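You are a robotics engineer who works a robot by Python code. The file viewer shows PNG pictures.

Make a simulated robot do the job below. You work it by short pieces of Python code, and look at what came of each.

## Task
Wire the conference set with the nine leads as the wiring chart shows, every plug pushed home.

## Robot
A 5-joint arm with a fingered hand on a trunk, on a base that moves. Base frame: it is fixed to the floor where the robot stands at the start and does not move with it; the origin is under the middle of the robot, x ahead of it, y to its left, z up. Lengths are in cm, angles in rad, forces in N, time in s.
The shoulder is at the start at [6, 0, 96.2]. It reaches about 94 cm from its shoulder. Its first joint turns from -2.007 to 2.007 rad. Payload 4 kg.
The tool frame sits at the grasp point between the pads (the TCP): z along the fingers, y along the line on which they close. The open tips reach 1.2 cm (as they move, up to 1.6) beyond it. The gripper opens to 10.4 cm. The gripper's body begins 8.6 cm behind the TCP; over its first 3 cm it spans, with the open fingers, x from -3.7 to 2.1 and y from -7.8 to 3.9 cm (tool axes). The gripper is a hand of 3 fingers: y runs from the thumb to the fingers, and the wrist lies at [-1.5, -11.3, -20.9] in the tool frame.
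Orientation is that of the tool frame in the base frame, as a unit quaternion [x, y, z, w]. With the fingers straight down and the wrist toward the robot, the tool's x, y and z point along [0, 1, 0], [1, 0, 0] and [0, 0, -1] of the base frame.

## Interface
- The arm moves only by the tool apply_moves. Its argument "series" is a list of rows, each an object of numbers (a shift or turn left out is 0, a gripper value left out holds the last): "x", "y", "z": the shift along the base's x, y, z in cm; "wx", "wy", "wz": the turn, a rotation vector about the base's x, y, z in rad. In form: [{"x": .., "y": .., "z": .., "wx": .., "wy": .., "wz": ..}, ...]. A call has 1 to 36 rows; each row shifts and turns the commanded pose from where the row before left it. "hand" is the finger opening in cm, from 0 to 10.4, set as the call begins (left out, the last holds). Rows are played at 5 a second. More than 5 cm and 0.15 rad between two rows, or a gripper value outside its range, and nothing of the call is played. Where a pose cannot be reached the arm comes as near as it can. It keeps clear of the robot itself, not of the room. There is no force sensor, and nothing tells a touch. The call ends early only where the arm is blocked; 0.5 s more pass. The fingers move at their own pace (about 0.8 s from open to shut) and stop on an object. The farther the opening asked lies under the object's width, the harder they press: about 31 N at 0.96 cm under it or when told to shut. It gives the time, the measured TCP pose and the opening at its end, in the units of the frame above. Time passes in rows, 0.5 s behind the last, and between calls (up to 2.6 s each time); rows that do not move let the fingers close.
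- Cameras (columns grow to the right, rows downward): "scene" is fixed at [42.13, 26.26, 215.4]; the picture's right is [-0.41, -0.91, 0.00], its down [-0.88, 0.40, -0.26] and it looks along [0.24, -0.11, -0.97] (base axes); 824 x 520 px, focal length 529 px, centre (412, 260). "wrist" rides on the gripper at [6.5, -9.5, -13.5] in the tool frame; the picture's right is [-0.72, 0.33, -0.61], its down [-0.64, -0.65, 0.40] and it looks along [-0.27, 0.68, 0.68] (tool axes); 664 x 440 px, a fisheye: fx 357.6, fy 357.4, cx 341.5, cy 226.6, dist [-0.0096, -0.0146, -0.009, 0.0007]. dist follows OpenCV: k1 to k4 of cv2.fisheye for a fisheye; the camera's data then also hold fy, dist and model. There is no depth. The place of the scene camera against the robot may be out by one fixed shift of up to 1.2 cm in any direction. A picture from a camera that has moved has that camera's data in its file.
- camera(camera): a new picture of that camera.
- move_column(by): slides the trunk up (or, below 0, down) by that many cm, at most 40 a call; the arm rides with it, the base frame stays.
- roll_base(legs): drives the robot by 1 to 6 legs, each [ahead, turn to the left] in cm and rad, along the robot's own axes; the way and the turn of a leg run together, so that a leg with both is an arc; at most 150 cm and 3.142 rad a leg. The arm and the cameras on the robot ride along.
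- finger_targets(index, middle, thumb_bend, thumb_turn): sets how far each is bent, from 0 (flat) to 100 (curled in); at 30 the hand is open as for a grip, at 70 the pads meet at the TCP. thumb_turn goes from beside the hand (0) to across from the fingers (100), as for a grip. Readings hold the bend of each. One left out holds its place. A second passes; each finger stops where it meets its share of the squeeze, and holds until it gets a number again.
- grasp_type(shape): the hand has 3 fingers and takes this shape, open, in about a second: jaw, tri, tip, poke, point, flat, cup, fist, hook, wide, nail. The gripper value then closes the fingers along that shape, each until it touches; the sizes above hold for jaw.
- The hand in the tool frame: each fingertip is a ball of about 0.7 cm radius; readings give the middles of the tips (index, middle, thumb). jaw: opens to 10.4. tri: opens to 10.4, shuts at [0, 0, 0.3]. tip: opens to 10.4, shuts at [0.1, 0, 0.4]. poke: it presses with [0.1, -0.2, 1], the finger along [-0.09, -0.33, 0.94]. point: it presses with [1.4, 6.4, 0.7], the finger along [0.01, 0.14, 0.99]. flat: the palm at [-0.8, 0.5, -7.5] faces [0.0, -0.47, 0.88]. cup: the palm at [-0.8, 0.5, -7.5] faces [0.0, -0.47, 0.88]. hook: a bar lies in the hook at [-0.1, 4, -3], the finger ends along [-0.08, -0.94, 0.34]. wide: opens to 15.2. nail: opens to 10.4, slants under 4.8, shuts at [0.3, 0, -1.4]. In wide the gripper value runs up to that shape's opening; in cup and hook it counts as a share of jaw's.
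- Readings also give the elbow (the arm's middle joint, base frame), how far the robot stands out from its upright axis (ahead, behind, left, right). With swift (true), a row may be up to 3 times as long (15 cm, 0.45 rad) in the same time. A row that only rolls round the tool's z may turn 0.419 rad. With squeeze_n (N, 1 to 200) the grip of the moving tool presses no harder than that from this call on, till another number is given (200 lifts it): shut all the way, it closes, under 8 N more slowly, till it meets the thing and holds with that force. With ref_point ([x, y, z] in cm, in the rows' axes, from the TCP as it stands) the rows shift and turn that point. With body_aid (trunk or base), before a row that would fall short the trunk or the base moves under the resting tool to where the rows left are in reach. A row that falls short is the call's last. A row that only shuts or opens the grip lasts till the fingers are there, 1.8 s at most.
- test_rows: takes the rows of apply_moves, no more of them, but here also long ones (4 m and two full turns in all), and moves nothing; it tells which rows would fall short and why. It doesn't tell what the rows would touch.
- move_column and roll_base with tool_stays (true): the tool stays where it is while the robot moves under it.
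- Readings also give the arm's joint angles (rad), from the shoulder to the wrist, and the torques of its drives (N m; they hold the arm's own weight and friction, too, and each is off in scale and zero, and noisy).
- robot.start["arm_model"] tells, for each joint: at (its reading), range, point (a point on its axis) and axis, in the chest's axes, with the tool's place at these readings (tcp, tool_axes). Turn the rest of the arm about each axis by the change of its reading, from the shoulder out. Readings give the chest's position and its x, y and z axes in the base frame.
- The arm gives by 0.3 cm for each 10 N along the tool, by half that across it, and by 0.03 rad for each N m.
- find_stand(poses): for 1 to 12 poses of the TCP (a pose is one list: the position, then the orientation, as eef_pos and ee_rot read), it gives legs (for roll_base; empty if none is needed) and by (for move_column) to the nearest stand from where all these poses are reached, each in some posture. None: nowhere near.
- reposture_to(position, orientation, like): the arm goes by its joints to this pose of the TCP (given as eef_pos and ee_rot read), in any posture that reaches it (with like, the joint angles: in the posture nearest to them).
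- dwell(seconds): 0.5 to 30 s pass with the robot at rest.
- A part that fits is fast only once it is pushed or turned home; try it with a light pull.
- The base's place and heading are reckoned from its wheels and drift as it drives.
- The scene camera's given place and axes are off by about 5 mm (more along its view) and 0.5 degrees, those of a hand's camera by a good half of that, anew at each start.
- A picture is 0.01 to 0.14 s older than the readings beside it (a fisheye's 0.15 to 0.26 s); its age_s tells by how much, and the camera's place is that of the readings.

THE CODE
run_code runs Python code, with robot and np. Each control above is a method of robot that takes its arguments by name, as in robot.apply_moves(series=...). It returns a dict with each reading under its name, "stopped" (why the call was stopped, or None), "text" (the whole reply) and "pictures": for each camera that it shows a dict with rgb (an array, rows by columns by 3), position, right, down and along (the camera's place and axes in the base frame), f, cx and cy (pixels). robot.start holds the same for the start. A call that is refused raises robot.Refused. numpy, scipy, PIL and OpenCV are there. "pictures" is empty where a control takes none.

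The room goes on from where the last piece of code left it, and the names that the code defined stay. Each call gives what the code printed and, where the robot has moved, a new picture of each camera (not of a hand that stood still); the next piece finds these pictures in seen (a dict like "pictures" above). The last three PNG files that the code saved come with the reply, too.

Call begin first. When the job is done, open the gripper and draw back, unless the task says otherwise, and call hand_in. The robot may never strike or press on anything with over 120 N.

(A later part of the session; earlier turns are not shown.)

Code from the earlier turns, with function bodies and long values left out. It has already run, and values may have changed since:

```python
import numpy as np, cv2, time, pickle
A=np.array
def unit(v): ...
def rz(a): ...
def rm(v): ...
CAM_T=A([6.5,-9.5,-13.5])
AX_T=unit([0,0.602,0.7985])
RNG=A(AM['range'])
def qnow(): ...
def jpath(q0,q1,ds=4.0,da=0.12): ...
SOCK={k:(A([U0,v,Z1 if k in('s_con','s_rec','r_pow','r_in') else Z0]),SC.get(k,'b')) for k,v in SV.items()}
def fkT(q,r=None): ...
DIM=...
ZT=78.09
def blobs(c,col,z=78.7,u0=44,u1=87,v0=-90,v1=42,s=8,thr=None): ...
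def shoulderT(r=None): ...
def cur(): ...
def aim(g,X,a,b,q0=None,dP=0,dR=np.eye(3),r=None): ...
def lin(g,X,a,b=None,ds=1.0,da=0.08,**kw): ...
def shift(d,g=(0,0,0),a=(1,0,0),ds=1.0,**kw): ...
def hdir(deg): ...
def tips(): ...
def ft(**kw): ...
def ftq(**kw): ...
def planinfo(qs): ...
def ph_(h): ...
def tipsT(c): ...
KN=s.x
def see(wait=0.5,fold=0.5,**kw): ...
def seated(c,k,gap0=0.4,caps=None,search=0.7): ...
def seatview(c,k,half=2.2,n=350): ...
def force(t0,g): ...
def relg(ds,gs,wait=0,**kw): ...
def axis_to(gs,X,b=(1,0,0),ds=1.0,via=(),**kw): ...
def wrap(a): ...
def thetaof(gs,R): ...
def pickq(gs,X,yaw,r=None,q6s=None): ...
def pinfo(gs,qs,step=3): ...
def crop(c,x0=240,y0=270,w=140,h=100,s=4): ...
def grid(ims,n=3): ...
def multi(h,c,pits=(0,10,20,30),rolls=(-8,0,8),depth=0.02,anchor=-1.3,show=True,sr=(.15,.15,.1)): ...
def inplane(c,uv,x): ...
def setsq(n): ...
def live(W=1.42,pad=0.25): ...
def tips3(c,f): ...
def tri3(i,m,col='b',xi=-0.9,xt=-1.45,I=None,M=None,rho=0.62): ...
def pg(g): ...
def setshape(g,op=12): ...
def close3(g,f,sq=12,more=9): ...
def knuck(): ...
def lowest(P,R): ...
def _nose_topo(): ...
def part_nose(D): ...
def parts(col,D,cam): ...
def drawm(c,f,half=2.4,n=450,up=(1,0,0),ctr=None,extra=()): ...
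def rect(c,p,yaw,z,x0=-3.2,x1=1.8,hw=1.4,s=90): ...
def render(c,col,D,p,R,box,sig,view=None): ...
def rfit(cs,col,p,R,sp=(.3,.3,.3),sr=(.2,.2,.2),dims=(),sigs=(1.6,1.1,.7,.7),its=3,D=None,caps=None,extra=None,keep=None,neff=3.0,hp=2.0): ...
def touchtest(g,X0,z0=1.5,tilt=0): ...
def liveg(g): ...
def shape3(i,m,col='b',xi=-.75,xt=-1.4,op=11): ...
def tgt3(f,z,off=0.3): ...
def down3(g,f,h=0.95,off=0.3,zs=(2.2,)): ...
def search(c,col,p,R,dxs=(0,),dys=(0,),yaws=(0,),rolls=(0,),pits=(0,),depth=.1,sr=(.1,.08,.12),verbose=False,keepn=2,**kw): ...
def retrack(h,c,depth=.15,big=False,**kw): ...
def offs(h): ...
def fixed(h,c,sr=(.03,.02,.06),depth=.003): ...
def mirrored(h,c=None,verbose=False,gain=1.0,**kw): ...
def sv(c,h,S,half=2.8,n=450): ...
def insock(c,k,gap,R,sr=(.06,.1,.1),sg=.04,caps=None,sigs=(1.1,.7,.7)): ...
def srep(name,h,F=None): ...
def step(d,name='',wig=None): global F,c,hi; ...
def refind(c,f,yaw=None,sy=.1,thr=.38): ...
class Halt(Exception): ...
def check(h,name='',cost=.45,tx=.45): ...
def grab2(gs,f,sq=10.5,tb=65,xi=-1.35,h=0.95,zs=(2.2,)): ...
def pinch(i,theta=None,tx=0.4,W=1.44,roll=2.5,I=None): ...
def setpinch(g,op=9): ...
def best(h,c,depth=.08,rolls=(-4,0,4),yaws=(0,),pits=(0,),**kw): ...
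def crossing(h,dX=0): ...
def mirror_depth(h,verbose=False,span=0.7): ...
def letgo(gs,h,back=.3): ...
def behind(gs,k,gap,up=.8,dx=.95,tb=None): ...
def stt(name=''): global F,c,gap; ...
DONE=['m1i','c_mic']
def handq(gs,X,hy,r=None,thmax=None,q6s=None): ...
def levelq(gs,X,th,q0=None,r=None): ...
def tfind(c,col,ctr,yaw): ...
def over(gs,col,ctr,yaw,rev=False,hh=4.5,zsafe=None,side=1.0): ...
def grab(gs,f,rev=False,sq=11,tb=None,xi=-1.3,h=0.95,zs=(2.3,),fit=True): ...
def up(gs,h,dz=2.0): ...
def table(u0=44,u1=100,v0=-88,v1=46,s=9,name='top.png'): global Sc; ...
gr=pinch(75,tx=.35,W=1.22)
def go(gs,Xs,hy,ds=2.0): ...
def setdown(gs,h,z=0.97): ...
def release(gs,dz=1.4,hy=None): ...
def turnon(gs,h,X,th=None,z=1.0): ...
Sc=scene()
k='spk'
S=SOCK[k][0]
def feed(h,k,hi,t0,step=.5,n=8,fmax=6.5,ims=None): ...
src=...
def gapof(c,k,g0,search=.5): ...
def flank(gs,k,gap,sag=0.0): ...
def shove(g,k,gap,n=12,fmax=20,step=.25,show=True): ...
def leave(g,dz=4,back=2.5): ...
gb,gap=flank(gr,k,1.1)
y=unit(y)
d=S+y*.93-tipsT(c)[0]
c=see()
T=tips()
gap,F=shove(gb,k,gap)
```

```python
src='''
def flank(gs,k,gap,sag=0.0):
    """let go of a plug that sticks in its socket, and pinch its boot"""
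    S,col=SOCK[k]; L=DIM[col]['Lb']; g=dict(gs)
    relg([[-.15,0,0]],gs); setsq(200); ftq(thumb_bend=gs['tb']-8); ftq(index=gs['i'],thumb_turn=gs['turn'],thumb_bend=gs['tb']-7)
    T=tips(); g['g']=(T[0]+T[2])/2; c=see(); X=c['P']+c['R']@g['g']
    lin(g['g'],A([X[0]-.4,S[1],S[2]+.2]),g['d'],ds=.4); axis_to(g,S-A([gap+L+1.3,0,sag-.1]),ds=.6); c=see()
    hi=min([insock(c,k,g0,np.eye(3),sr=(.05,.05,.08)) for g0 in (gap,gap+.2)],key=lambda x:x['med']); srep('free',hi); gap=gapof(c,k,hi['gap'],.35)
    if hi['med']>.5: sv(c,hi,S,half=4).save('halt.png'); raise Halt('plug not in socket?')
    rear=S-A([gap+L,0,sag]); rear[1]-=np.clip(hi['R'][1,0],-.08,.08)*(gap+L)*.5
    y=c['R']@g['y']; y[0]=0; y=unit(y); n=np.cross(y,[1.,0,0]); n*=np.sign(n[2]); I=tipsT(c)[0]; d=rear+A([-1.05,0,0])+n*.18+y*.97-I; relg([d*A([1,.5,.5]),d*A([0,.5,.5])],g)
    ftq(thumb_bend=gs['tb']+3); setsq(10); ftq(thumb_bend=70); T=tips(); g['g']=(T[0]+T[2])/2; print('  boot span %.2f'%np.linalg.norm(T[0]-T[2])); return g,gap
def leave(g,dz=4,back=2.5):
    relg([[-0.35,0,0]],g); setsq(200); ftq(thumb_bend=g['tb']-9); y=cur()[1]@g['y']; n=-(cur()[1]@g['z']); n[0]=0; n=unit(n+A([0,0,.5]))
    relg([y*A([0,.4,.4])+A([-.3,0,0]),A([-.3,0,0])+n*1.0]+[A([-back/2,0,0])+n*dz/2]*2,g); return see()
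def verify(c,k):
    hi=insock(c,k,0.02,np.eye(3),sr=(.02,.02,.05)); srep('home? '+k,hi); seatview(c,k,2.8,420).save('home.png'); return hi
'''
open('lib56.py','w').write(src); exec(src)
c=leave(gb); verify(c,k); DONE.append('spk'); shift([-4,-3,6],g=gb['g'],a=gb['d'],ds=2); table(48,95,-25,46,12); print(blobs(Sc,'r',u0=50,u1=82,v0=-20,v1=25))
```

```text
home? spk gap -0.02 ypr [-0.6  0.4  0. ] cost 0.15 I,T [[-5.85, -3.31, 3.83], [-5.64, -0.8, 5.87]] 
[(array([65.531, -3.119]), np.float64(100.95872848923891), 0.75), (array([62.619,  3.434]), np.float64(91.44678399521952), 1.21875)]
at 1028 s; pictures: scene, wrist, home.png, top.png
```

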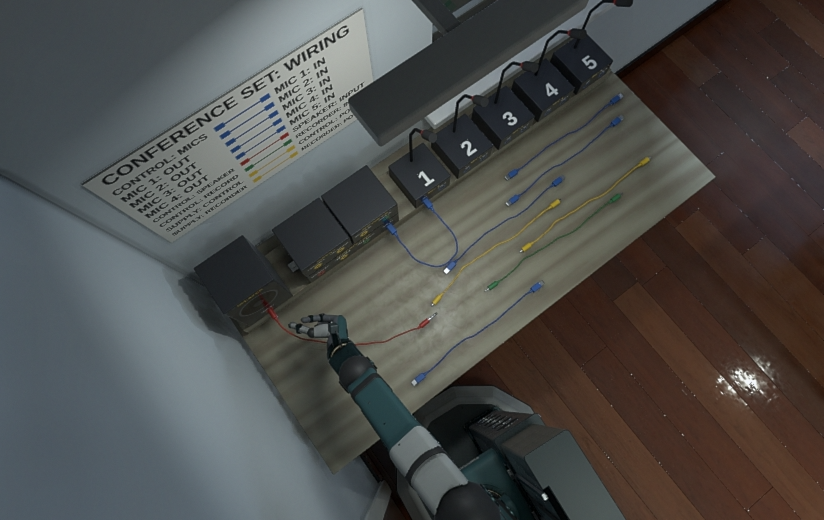

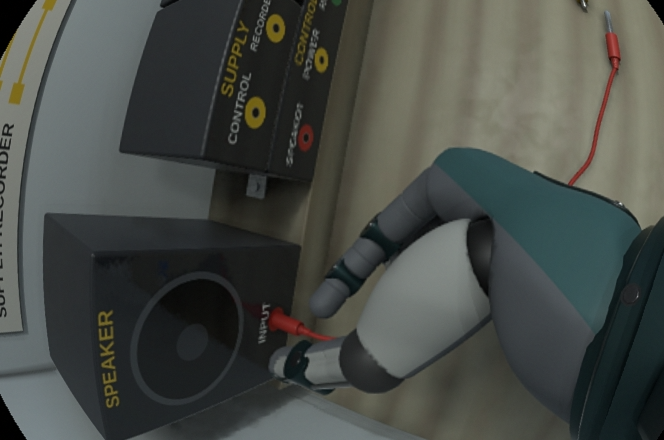

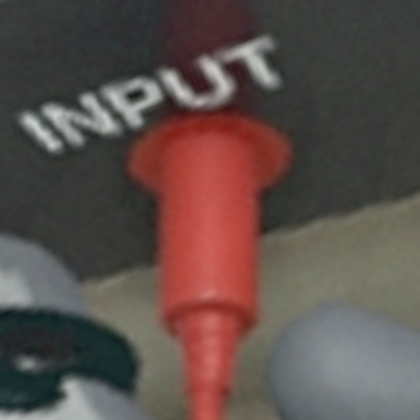

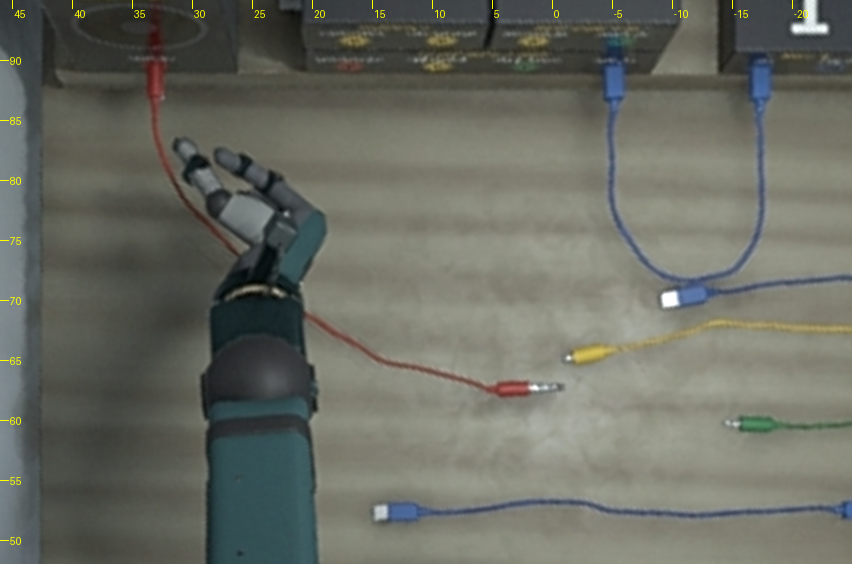

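```python
src='''
def handq(gs,X,hy,r=None,thmax=None,q6s=None):
    """level pinch across a plug of heading hy, the lean clamped"""
    d=A(X)[:2]-shoulderT(r)[:2]; az=np.degrees(np.arctan2(d[1],d[0]))-3; psi=wrap(hy-az); thmax=thmax or gs['theta']; t=np.tan(np.radians(gs['side']))
    if psi<0 and psi>-172:
        for dy in (0,2,4,6,8,10,12):
            q,e,th=pickq(gs,X,hy+dy,r,[2.6] if psi>-82 else [-2.6])
            if e<.02 and abs(q[6])<RNG[6,1]-.06: break
        return q,e,th,hy+dy
    psi=np.clip(psi%360 if psi>-90 else 175,5,175); th=np.degrees(np.arcsin(np.clip(t/np.tan(np.radians(psi)),-np.sin(np.radians(45)),np.sin(np.radians(thmax)))))
    q,e=levelq(gs,X,th,r=r); q2,e2=aim(gs['g'],X,gs['y'],hdir(hy-90),q,r=r); th2=thetaof(gs,fkT(q2,r)[1])
    if e2<.02 and -45<=th2<=thmax: return q2,e2,th2,hy
    q,e=levelq(gs,X,thmax if th>0 else -45,r=r); y=fkT(q,r)[1]@gs['y']; return q,e,thetaof(gs,fkT(q,r)[1]),np.degrees(np.arctan2(y[1],y[0]))+90
def dth(gs,th): return rm(gs['y']*np.radians(gs['theta']-th))@gs['d']
def clear(gs,R):
    """least height of the grip point over the table"""
    I=fI(gs['i']); T=2*gs['g']-I+A([0,0,.15]); pts=((I,.86),(I+A([.08,1.36,-.78]),.95),(T,.85),(KN,.95))
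    return max(r-(R@(p-gs['g']))[2] for p,r in pts)
def arcplan(gs,W,th1=45,zmid=3.0,n=30,psi1=None):
    """carry a plug that points right along the polyline W, turning it left to the level pose of lean th1, and land it"""
    q=qnow(); P,R=cur(); Pf,Rf=fkT(q); g=gs['g']; X0=P+R@g; dP=X0-(Pf+Rf@g); y=R@gs['y']; yaw0=np.degrees(np.arctan2(y[1],y[0]))+90; yaw0=wrap(yaw0); th0=thetaof(gs,R)
    W=A([X0[:2]]+[A(w,float) for w in W]); sW=np.r_[0,np.cumsum(np.linalg.norm(np.diff(W,axis=0),axis=1))]; qe,e=levelq(gs,np.r_[W[-1],ZT+1],th1); ye=fkT(qe)[1]@gs['y']; yaw1=np.degrees(np.arctan2(ye[1],ye[0]))+90; qs=[]
    for k in range(1,n+1):
        s=k/n; xy=[np.interp(min(1,s/.75)*sW[-1],sW,W[:,i]) for i in(0,1)]; yaw=np.interp(s,[0,.62,1],[yaw0,yaw1-26,yaw1]); th=np.interp(s,[0,.2,.5,.62,1],[th0,0,3,8,th1]); d=dth(gs,th)
        qn,e=aim(g,np.r_[xy,ZT+2],d,hdir(yaw),q,dP); z=max(clear(gs,fkT(qn)[1])+np.interp(s,[0,.8,1],[.3,.3,.03]),np.interp(s,[0,.1,.55,.8,1],[X0[2]-ZT,zmid,zmid,1.2,.93]))
        qn,e=aim(g,np.r_[xy,ZT+z],d,hdir(yaw),qn,dP)
        if e>.08: raise Halt('arc %d %.2f %s'%(k,e,qn))
        qs+=jpath(q,qn,3.0,0.13); q=qn
    return qs
'''
open('lib57.py','w').write(src); exec(src)
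print(AX_T@dth(gr,0),AX_T@dth(gr,30),RNG[6])
setpinch(gr,op=10); f=over(gr,'r',(62.6,3.4),-88,zsafe=ZT+13); c=f['c']; drawm(c,f,half=3.6).save('a.png')
```

```text
-1.1199308579875944e-16 0.46129135883992994 [-3.002  3.002]
over: q [1.823 0.513 1.715 1.345 2.759] lean -10.0 mismatch 0.0
 front [62.52   1.795 78.695] ypr [-88.5   0.1   0. ] n 2180 cost 0.29 sd [0.004 0.006 0.002] [0.  0.2 0.1]
at 1036 s; pictures: scene, wrist, a.png
```

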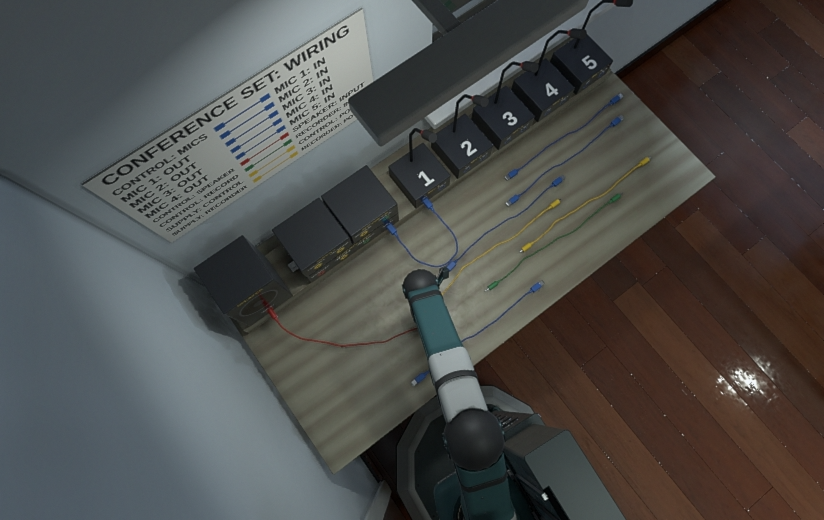

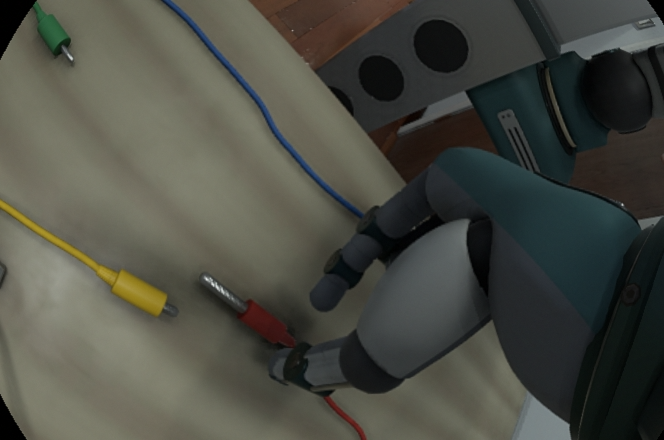

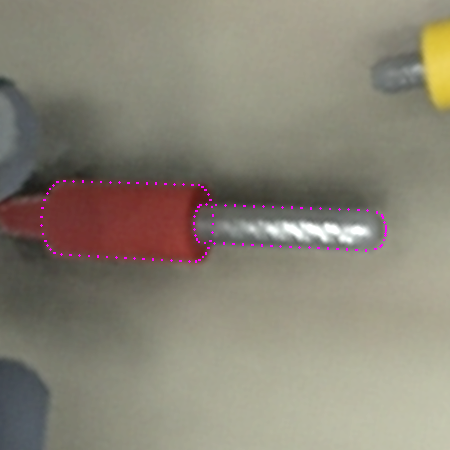

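```python
src='''
def landed(gs,col,c=None,pits=(0,6,12),yaws=(-10,0,10)):
    """fit the plug in the pinch from scratch, about level"""
    c=c or see(); y=c['R']@gs['y']; yw=np.degrees(np.arctan2(y[1],y[0]))+90; G=c['P']+c['R']@gs['g']; p=G+hdir(yw)*1.3-A([0,0,.3])
    h=search(c,col,p,rz(np.radians(yw)),yaws=yaws,pits=pits,dxs=(-.15,.15),depth=.05,keepn=3); h['tx']=gs['tx']; ph_(h); return h
'''
open('lib58.py','w').write(src); exec(src)
h=grab(gr,f,sq=10,h=0.9); ims=[drawm(h['c'],h,half=3.6)]; check(h,cost=.6)
qs=arcplan(gr,[(66,3.5),(72,7),(77.5,12.5)]); pinfo(gr,qs,6); print(planinfo(qs)); print(max((fkT(q)[0]+fkT(q)[1]@CAM_T)[0] for q in qs))
```

```text
down: yaw -89.3 mismatch 0.0 lean -9.9 I,T [[-1.3, -1.51, 0.52], [-1.17, 2.13, 0.72]] F [ 0.4 -0.  -1.2] cost 0.37
  held: tip [ 4.772 -1.754 -0.237] axis [ 0.977 -0.156 -0.144] theta -13.0 side 21.6 ypr [-84.5   1.7  -0.1] cost 0.39 I,M,T [[-1.39, -1.04, 0.51], [-1.95, -1.77, 5.96], [-1.43, 1.29, 0.27]]
  th -8.7 tilt -4.0 yaw -86.5 knuckle z 3.04 [1.821 0.547 1.753 1.201 2.733]
  th 0.0 tilt -22.7 yaw -62.3 knuckle z 2.92 [1.81  0.426 1.911 0.804 2.36 ]
  th 1.8 tilt -23.3 yaw -36.1 knuckle z 2.82 [1.772 0.516 1.768 0.824 1.953]
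  th 6.6 tilt -22.3 yaw -9.8 knuckle z 2.41 [1.715 0.586 1.668 0.771 1.585]
  th 23.6 tilt -17.4 yaw 5.1 knuckle z 1.27 [1.665 0.552 1.845 0.317 1.482]
  th 45.0 tilt 0.0 yaw 18.8 knuckle z 1.29 [ 1.668  0.557  2.093 -0.368  1.25 ]
  th 45.0 tilt 0.0 yaw 18.8 knuckle z 1.29 [ 1.668  0.557  2.093 -0.368  1.25 ]
rows 31 zmin 76.0 umax 81.2 vmax 16.5
78.55790835858679
at 1043 s; pictures: scene, wrist
```

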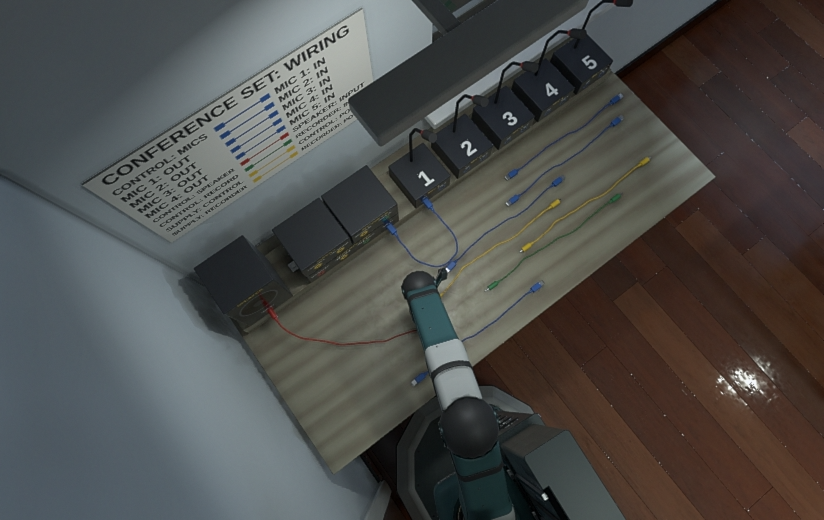

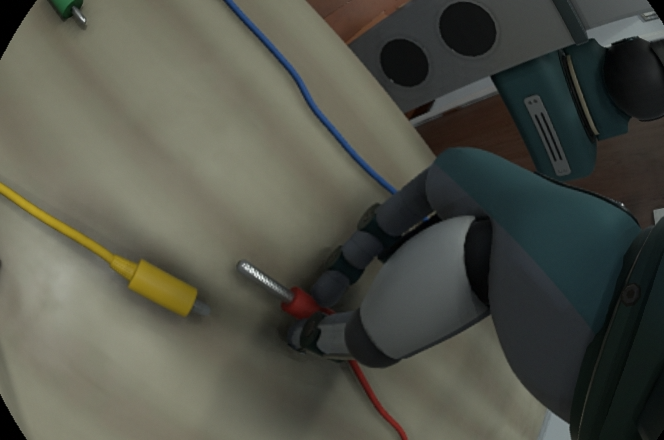

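```python
import os,glob,re
fs=sorted(glob.glob('lib*.py'),key=lambda s:int(re.findall(r'\d+',s)[0]) if re.findall(r'\d+',s) else 0)
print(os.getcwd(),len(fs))
import ast
def srcs():
    D={}
    for f in fs:
        t=open(f).read()
        try: tr=ast.parse(t)
        except Exception as e:
            print('bad',f,e); continue
        for n in tr.body:
            if isinstance(n,(ast.FunctionDef,ast.ClassDef)):
                D[n.name]=(f,ast.get_source_segment(t,n))
    return D
SRC=srcs()
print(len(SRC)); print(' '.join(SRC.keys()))
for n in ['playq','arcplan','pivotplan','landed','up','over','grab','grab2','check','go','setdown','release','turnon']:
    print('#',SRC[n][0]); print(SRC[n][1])
```

```text
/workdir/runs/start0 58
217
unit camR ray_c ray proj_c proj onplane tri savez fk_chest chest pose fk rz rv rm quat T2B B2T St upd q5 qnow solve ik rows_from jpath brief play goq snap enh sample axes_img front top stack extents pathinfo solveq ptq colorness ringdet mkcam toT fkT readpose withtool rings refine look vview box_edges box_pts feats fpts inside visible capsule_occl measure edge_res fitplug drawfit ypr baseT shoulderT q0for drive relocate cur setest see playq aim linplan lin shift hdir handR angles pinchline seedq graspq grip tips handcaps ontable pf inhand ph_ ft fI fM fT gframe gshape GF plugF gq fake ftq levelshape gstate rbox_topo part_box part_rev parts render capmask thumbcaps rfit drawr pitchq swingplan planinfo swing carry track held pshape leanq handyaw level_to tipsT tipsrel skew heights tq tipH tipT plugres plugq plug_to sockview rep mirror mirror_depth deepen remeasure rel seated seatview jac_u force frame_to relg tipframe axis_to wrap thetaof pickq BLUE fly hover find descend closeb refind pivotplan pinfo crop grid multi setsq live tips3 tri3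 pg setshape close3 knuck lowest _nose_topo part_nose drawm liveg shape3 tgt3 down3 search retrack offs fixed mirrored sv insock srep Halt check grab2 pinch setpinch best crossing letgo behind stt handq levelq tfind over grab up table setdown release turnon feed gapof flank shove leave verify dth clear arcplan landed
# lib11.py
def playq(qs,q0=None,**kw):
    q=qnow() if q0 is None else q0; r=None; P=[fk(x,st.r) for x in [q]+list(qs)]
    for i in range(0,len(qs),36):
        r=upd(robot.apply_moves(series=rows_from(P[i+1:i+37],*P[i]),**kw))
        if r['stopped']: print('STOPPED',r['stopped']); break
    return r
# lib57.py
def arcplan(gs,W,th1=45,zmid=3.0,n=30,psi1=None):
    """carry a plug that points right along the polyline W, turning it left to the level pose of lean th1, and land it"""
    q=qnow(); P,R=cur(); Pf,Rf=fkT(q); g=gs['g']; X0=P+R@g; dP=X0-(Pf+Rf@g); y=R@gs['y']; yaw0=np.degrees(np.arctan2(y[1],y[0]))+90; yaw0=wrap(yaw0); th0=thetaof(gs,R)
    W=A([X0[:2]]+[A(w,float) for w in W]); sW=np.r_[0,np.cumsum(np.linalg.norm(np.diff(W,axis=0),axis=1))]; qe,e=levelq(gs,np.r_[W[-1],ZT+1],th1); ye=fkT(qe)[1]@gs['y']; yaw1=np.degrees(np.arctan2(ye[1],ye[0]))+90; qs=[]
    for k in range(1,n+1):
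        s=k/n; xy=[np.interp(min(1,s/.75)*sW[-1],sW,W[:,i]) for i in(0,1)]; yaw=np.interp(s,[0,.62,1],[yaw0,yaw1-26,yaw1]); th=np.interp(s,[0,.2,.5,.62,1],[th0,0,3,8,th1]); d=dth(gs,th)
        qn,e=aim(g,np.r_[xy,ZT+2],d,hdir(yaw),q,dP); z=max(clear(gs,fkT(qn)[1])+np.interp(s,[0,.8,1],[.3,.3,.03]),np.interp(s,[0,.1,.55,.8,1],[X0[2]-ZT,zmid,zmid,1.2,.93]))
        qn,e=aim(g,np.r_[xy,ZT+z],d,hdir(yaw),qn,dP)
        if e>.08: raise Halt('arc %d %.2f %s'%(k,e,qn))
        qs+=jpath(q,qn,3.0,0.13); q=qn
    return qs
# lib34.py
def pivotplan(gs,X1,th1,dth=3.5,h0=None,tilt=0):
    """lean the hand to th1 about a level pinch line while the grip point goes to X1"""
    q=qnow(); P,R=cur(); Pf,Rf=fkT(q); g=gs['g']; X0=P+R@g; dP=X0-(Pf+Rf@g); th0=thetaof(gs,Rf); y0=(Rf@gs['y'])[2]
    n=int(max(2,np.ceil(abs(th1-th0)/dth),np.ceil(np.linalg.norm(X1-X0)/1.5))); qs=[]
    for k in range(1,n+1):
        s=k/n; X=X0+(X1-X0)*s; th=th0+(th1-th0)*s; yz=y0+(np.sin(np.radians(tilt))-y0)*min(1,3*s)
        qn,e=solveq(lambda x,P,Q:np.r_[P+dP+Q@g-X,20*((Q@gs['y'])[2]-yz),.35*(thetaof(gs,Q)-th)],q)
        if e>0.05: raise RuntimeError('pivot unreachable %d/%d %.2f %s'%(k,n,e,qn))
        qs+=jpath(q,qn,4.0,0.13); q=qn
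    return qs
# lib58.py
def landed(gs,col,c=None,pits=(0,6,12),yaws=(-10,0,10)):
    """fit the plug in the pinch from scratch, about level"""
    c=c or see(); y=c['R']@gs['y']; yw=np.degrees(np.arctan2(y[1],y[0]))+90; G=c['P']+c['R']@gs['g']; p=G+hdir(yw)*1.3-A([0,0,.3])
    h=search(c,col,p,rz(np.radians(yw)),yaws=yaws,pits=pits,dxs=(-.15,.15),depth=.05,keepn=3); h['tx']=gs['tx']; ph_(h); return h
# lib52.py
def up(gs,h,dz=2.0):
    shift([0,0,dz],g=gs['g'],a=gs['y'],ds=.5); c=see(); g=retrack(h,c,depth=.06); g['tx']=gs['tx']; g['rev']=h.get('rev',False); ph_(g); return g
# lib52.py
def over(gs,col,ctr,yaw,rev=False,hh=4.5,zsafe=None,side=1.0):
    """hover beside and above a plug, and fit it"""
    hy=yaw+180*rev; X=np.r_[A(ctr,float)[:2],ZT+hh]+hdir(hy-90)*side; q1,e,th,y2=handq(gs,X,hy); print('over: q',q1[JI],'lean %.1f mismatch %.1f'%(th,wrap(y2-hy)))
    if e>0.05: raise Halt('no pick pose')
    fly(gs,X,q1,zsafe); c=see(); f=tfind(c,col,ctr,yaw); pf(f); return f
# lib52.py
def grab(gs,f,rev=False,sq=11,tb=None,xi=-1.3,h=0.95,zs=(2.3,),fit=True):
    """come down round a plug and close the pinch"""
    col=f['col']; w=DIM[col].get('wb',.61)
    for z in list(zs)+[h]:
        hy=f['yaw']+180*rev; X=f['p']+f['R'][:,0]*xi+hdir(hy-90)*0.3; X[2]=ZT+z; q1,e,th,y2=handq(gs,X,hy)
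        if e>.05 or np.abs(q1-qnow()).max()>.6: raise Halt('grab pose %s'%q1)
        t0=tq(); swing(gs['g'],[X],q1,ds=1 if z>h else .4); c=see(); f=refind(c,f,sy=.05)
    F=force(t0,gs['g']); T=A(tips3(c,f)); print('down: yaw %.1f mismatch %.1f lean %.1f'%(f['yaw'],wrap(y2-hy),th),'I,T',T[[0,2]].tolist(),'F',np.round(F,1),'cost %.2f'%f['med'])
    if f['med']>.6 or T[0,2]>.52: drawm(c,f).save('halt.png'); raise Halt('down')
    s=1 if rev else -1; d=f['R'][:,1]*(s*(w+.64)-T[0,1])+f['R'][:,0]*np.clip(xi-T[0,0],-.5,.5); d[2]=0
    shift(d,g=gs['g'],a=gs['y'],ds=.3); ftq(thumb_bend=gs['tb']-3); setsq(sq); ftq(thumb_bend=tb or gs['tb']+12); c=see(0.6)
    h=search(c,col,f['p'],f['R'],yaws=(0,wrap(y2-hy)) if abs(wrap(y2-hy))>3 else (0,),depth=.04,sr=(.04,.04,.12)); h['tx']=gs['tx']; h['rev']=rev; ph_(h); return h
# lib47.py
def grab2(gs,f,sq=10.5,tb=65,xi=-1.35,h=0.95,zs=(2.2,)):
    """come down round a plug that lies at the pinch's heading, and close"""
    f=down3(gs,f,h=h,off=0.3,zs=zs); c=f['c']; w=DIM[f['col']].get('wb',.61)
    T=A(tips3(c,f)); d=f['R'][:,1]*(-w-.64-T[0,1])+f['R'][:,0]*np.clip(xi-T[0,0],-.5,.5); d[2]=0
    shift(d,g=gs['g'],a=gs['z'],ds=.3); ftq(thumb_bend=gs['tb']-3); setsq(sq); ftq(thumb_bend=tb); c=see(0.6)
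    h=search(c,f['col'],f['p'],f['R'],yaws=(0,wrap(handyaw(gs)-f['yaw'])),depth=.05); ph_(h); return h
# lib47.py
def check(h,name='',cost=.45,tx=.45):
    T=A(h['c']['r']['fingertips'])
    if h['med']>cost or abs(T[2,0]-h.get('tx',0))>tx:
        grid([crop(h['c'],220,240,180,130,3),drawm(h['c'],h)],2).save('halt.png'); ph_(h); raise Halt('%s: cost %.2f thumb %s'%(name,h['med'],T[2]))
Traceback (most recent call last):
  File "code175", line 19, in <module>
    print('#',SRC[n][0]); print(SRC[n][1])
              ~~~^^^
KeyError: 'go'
at 1043 s; pictures: none, as the robot has not moved
```

```python
import inspect
def src(*ns):
    for n in ns:
        if n in SRC: print('#',SRC[n][0]); print(SRC[n][1])
        else: print('# (not in libs)',n, n in globals())
src('setdown','release','turnon','plugq','plug_to','swing','swingplan','mirrored','rep','rel','insock','srep','force','flank','shove','leave','verify','gapof','best','retrack','search','ph_','fly','handq','levelq','pinch','setpinch','tfind','feed')
```

```text
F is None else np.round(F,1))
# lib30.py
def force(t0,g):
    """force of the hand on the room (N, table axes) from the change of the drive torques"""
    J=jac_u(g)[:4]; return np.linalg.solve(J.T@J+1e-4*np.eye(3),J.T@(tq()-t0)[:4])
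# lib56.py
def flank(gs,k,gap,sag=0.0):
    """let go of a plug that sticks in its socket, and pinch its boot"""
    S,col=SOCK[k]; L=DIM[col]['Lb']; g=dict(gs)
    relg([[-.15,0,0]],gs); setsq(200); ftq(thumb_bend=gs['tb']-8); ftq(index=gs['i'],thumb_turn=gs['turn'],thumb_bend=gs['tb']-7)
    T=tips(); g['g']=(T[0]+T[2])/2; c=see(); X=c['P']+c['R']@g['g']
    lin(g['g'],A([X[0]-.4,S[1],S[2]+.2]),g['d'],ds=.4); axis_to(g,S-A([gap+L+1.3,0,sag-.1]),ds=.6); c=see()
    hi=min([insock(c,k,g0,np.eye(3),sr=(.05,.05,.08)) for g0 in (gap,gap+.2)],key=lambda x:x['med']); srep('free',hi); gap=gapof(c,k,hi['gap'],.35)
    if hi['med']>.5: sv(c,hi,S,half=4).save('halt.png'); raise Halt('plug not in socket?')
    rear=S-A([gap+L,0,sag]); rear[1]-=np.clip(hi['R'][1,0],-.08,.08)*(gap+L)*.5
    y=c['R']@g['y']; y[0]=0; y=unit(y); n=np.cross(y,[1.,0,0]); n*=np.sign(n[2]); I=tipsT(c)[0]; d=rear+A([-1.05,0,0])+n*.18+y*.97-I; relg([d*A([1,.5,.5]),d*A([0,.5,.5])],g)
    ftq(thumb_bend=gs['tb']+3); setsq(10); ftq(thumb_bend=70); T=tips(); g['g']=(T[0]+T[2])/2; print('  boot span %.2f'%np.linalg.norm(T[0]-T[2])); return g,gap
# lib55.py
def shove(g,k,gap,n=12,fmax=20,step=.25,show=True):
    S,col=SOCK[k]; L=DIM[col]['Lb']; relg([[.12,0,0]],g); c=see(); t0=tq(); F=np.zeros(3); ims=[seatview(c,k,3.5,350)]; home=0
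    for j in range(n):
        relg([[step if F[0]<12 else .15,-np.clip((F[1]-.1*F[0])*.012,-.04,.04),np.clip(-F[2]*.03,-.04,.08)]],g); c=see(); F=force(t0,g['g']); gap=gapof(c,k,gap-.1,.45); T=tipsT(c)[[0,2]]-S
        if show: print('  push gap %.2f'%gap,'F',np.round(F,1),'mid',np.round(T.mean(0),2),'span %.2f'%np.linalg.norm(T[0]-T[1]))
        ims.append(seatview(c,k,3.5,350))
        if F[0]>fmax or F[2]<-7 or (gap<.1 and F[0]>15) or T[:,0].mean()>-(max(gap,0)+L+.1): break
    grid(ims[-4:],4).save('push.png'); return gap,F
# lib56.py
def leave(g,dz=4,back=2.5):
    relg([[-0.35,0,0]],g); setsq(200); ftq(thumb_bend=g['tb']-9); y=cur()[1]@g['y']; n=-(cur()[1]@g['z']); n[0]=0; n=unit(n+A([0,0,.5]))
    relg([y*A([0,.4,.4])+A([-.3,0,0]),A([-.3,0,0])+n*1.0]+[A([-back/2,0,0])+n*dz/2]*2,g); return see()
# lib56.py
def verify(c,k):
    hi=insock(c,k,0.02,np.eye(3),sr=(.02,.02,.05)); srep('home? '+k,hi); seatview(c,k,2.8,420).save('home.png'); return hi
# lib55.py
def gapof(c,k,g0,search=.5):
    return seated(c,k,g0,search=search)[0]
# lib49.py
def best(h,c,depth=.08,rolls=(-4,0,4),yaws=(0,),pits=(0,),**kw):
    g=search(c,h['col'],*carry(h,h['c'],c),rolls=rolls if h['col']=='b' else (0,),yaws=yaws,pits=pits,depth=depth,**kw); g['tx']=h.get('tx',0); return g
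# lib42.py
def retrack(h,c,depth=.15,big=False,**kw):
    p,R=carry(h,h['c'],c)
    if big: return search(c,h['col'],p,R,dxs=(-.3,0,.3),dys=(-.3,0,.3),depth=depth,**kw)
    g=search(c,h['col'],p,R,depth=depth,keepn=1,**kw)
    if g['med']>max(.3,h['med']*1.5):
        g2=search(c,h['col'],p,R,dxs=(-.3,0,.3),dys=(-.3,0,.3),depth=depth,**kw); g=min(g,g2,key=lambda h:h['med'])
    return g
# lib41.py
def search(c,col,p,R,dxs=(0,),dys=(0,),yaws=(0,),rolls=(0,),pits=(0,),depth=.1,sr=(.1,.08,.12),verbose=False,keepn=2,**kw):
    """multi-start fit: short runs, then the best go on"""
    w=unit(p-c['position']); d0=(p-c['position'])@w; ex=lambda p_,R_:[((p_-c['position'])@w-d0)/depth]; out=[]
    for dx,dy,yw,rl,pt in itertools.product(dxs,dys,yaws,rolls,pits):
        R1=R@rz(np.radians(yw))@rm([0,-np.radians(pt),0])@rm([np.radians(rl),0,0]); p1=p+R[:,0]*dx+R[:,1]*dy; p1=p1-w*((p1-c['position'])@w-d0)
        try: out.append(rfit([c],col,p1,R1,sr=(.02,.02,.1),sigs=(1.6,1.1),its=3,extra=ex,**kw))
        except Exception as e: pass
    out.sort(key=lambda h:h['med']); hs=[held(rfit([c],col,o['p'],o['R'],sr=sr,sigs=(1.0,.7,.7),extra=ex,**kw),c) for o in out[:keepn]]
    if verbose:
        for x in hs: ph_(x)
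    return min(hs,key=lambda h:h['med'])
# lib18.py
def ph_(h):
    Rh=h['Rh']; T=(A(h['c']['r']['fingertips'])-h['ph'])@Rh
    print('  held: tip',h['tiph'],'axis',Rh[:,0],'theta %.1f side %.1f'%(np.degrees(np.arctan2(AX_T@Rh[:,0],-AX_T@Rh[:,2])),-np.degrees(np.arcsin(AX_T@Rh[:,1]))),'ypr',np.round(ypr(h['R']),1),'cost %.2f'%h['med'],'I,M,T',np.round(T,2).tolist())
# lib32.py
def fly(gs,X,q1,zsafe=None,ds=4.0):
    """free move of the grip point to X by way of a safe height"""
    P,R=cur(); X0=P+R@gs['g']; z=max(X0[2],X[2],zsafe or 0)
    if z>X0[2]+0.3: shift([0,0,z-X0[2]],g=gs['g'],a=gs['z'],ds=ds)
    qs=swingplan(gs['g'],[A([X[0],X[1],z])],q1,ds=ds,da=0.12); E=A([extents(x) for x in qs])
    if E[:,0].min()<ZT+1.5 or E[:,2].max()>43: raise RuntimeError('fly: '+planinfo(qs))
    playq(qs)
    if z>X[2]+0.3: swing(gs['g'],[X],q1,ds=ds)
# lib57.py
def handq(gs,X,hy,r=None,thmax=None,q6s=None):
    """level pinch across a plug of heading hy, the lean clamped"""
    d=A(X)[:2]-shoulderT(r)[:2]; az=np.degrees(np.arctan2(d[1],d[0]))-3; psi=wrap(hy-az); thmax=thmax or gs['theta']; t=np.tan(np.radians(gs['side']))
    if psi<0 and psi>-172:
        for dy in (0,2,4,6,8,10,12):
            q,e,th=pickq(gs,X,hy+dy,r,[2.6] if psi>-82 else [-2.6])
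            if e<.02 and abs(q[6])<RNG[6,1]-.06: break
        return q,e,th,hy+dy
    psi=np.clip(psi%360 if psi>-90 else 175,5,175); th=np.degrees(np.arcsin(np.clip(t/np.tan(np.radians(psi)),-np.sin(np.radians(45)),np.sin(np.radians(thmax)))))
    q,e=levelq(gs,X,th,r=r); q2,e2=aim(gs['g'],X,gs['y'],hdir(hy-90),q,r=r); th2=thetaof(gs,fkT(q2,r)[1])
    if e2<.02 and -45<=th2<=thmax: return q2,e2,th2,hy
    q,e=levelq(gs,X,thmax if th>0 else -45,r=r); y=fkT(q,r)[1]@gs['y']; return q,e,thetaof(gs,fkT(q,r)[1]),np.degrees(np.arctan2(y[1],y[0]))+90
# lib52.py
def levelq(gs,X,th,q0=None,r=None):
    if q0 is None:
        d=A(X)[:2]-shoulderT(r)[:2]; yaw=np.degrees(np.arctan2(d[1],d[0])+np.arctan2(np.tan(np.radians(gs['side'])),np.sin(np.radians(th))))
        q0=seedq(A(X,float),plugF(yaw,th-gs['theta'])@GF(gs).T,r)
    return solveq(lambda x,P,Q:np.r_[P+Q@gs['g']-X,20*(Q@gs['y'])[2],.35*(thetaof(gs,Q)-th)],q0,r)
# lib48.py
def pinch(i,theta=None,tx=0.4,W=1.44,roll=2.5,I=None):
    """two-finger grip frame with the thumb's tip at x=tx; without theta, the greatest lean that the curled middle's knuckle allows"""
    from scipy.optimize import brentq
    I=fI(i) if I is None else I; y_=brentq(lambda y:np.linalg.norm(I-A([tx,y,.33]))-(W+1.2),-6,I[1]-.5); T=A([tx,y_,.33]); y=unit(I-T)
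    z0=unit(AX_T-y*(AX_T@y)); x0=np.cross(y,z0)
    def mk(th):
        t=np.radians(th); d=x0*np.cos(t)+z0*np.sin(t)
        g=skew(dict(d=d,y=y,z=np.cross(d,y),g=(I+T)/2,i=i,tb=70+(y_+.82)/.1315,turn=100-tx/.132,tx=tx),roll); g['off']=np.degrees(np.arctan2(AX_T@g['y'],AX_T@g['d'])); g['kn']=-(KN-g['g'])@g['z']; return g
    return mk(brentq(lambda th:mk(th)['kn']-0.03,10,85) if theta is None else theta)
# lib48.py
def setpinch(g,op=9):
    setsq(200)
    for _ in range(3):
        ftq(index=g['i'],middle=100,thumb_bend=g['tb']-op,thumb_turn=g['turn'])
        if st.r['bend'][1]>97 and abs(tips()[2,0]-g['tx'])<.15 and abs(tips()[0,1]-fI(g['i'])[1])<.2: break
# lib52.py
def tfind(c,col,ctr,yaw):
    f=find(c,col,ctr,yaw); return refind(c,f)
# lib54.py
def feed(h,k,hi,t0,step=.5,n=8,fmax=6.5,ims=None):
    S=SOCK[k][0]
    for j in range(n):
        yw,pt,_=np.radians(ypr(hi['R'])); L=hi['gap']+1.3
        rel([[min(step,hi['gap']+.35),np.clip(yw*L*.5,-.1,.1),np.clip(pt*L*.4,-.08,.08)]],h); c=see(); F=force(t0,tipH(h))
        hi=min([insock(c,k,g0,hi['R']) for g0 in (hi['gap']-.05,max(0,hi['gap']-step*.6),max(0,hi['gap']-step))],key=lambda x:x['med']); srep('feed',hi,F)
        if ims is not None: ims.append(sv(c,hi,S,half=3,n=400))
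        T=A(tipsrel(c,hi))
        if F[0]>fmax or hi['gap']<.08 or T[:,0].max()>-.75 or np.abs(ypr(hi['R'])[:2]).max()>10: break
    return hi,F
at 1043 s; pictures: none, as the robot has not moved
```

```python
src('see','cur','shift','aim','relg','frame_to','tipframe','axis_to','level_to','tipH','tipT','plugres','fixed','letgo','behind','stt','dth','clear','thetaof','handyaw','drive','relocate','table','sv','drawm','grid','crop','rfit','refind','down3','tips3','setsq','ftq','ft','tq','pf','leanq','planinfo','pinfo','extents','fake')
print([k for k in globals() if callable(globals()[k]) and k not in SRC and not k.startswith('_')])
```

```text
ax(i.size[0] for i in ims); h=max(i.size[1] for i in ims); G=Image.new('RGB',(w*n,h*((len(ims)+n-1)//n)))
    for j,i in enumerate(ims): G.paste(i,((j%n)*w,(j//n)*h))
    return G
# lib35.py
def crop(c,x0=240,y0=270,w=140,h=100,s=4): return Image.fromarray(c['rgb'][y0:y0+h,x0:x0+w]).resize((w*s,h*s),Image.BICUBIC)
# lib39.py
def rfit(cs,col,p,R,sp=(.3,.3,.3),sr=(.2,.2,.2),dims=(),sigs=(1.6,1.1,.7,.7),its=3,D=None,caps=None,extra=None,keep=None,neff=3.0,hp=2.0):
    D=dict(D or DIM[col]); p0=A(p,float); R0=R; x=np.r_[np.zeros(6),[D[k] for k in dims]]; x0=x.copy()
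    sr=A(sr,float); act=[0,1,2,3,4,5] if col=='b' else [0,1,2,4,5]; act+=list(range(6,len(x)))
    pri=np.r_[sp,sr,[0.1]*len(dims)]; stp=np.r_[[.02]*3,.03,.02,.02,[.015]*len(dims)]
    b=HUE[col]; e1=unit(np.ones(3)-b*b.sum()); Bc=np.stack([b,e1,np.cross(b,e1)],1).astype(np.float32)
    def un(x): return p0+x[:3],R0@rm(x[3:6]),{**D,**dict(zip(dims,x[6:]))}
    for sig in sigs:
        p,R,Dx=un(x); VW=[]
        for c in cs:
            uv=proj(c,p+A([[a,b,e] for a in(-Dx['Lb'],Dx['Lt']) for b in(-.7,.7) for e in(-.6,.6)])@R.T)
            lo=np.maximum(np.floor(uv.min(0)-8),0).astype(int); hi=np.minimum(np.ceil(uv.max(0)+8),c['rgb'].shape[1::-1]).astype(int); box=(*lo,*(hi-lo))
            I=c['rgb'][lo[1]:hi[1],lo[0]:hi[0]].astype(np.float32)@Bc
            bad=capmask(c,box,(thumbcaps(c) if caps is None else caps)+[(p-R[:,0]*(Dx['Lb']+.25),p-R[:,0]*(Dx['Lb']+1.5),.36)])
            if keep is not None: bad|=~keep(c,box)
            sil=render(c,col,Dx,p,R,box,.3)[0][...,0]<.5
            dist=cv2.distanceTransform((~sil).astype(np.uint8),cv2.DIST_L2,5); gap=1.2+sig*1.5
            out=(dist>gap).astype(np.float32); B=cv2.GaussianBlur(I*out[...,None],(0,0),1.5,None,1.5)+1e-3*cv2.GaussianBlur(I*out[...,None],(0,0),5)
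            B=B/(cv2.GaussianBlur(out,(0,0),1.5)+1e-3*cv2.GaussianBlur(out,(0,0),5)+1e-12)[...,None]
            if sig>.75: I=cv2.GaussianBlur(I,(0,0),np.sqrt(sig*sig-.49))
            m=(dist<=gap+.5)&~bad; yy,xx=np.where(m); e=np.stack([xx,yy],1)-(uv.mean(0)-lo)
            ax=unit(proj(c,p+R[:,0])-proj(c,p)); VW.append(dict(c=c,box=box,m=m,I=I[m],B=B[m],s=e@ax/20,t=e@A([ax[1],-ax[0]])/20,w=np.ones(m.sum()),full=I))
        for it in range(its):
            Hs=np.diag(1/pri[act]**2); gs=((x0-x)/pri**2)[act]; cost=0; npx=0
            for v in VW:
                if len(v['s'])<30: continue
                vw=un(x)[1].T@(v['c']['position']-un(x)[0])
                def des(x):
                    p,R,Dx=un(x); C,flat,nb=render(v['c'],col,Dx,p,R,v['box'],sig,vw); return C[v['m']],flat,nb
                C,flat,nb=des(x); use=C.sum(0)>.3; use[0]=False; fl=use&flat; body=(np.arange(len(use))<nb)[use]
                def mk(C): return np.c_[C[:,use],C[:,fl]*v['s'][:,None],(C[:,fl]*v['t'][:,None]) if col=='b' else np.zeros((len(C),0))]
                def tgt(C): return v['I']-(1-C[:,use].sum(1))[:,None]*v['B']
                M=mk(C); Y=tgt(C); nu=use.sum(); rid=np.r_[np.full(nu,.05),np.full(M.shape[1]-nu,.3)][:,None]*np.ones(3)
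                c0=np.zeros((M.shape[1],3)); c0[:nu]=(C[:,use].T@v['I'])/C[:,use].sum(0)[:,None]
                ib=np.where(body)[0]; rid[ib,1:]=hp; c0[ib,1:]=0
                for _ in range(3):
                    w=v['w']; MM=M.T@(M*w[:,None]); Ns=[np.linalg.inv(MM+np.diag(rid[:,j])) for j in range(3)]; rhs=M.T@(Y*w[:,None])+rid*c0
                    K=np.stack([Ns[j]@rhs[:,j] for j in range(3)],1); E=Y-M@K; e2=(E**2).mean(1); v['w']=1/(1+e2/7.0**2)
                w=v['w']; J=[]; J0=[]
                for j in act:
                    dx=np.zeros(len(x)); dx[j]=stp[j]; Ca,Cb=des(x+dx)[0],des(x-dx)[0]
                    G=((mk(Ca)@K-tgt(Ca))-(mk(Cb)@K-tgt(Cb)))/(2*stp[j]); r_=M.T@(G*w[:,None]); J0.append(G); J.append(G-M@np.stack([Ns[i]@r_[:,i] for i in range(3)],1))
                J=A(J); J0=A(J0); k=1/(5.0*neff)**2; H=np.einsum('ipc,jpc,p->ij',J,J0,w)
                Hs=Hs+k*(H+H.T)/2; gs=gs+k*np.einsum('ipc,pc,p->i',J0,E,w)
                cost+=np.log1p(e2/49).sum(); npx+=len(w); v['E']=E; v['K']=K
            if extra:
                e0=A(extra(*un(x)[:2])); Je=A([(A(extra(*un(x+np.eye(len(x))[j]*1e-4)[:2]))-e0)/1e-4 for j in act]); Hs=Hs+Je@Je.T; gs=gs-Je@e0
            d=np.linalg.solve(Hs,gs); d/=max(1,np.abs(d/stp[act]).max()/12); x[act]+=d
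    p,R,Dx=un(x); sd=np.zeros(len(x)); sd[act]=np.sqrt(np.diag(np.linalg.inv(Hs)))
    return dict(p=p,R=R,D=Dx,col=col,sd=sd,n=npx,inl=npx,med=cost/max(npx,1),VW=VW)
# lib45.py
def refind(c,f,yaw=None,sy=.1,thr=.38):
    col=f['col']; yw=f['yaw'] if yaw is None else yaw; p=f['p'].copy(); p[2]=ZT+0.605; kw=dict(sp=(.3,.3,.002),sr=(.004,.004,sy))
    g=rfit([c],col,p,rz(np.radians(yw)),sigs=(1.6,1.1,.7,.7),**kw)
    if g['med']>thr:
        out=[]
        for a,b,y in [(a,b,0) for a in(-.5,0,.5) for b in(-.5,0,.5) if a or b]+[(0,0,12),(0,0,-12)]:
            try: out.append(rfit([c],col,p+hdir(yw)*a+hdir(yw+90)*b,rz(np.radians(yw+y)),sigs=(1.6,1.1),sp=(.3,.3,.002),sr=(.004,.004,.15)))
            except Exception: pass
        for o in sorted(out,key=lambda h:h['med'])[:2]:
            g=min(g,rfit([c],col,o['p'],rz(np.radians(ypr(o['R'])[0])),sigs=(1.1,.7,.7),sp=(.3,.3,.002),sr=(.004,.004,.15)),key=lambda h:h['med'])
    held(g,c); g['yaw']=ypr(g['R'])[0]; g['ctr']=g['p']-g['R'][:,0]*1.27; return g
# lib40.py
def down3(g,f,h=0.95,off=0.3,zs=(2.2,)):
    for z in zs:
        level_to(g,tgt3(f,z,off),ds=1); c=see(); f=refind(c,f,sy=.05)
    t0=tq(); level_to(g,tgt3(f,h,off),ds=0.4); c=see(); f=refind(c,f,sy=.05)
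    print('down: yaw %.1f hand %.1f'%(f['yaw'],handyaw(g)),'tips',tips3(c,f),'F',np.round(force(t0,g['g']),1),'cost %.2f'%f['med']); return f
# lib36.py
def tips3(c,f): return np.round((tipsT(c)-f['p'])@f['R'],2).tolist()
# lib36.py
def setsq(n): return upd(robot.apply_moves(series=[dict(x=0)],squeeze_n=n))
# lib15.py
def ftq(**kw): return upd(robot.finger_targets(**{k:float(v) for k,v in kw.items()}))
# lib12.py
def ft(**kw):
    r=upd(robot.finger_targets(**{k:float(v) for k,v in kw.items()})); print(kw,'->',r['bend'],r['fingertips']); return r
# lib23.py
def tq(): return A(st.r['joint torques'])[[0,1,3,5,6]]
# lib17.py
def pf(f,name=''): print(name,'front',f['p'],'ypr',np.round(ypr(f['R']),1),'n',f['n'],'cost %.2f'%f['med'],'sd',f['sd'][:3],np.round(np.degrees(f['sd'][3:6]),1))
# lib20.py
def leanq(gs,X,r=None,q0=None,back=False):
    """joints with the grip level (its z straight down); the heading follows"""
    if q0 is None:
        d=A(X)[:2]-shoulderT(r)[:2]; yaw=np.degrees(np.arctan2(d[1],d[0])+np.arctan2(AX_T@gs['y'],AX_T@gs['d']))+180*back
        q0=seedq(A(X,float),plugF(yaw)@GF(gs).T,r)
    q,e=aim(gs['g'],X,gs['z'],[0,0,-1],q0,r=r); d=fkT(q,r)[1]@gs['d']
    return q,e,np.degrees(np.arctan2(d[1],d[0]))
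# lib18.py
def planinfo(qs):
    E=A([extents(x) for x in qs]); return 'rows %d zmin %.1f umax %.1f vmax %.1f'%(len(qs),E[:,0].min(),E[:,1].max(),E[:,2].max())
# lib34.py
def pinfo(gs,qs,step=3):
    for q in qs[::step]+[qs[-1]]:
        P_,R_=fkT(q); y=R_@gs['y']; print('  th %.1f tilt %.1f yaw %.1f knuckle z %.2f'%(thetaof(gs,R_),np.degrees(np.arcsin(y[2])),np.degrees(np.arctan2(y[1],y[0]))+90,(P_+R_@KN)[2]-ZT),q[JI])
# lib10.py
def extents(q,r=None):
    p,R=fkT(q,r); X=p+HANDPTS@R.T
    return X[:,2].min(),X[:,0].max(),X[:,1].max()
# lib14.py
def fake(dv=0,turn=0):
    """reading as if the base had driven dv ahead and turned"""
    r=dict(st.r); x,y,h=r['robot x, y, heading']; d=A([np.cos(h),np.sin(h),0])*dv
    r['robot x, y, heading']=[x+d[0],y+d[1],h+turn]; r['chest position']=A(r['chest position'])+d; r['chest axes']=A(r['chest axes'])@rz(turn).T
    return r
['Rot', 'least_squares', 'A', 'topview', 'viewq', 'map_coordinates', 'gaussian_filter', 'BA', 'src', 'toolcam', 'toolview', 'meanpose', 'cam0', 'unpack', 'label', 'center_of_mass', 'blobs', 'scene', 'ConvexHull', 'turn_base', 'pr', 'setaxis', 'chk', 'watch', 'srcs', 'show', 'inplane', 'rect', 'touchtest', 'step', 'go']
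at 1043 s; pictures: none, as the robot has not moved
```

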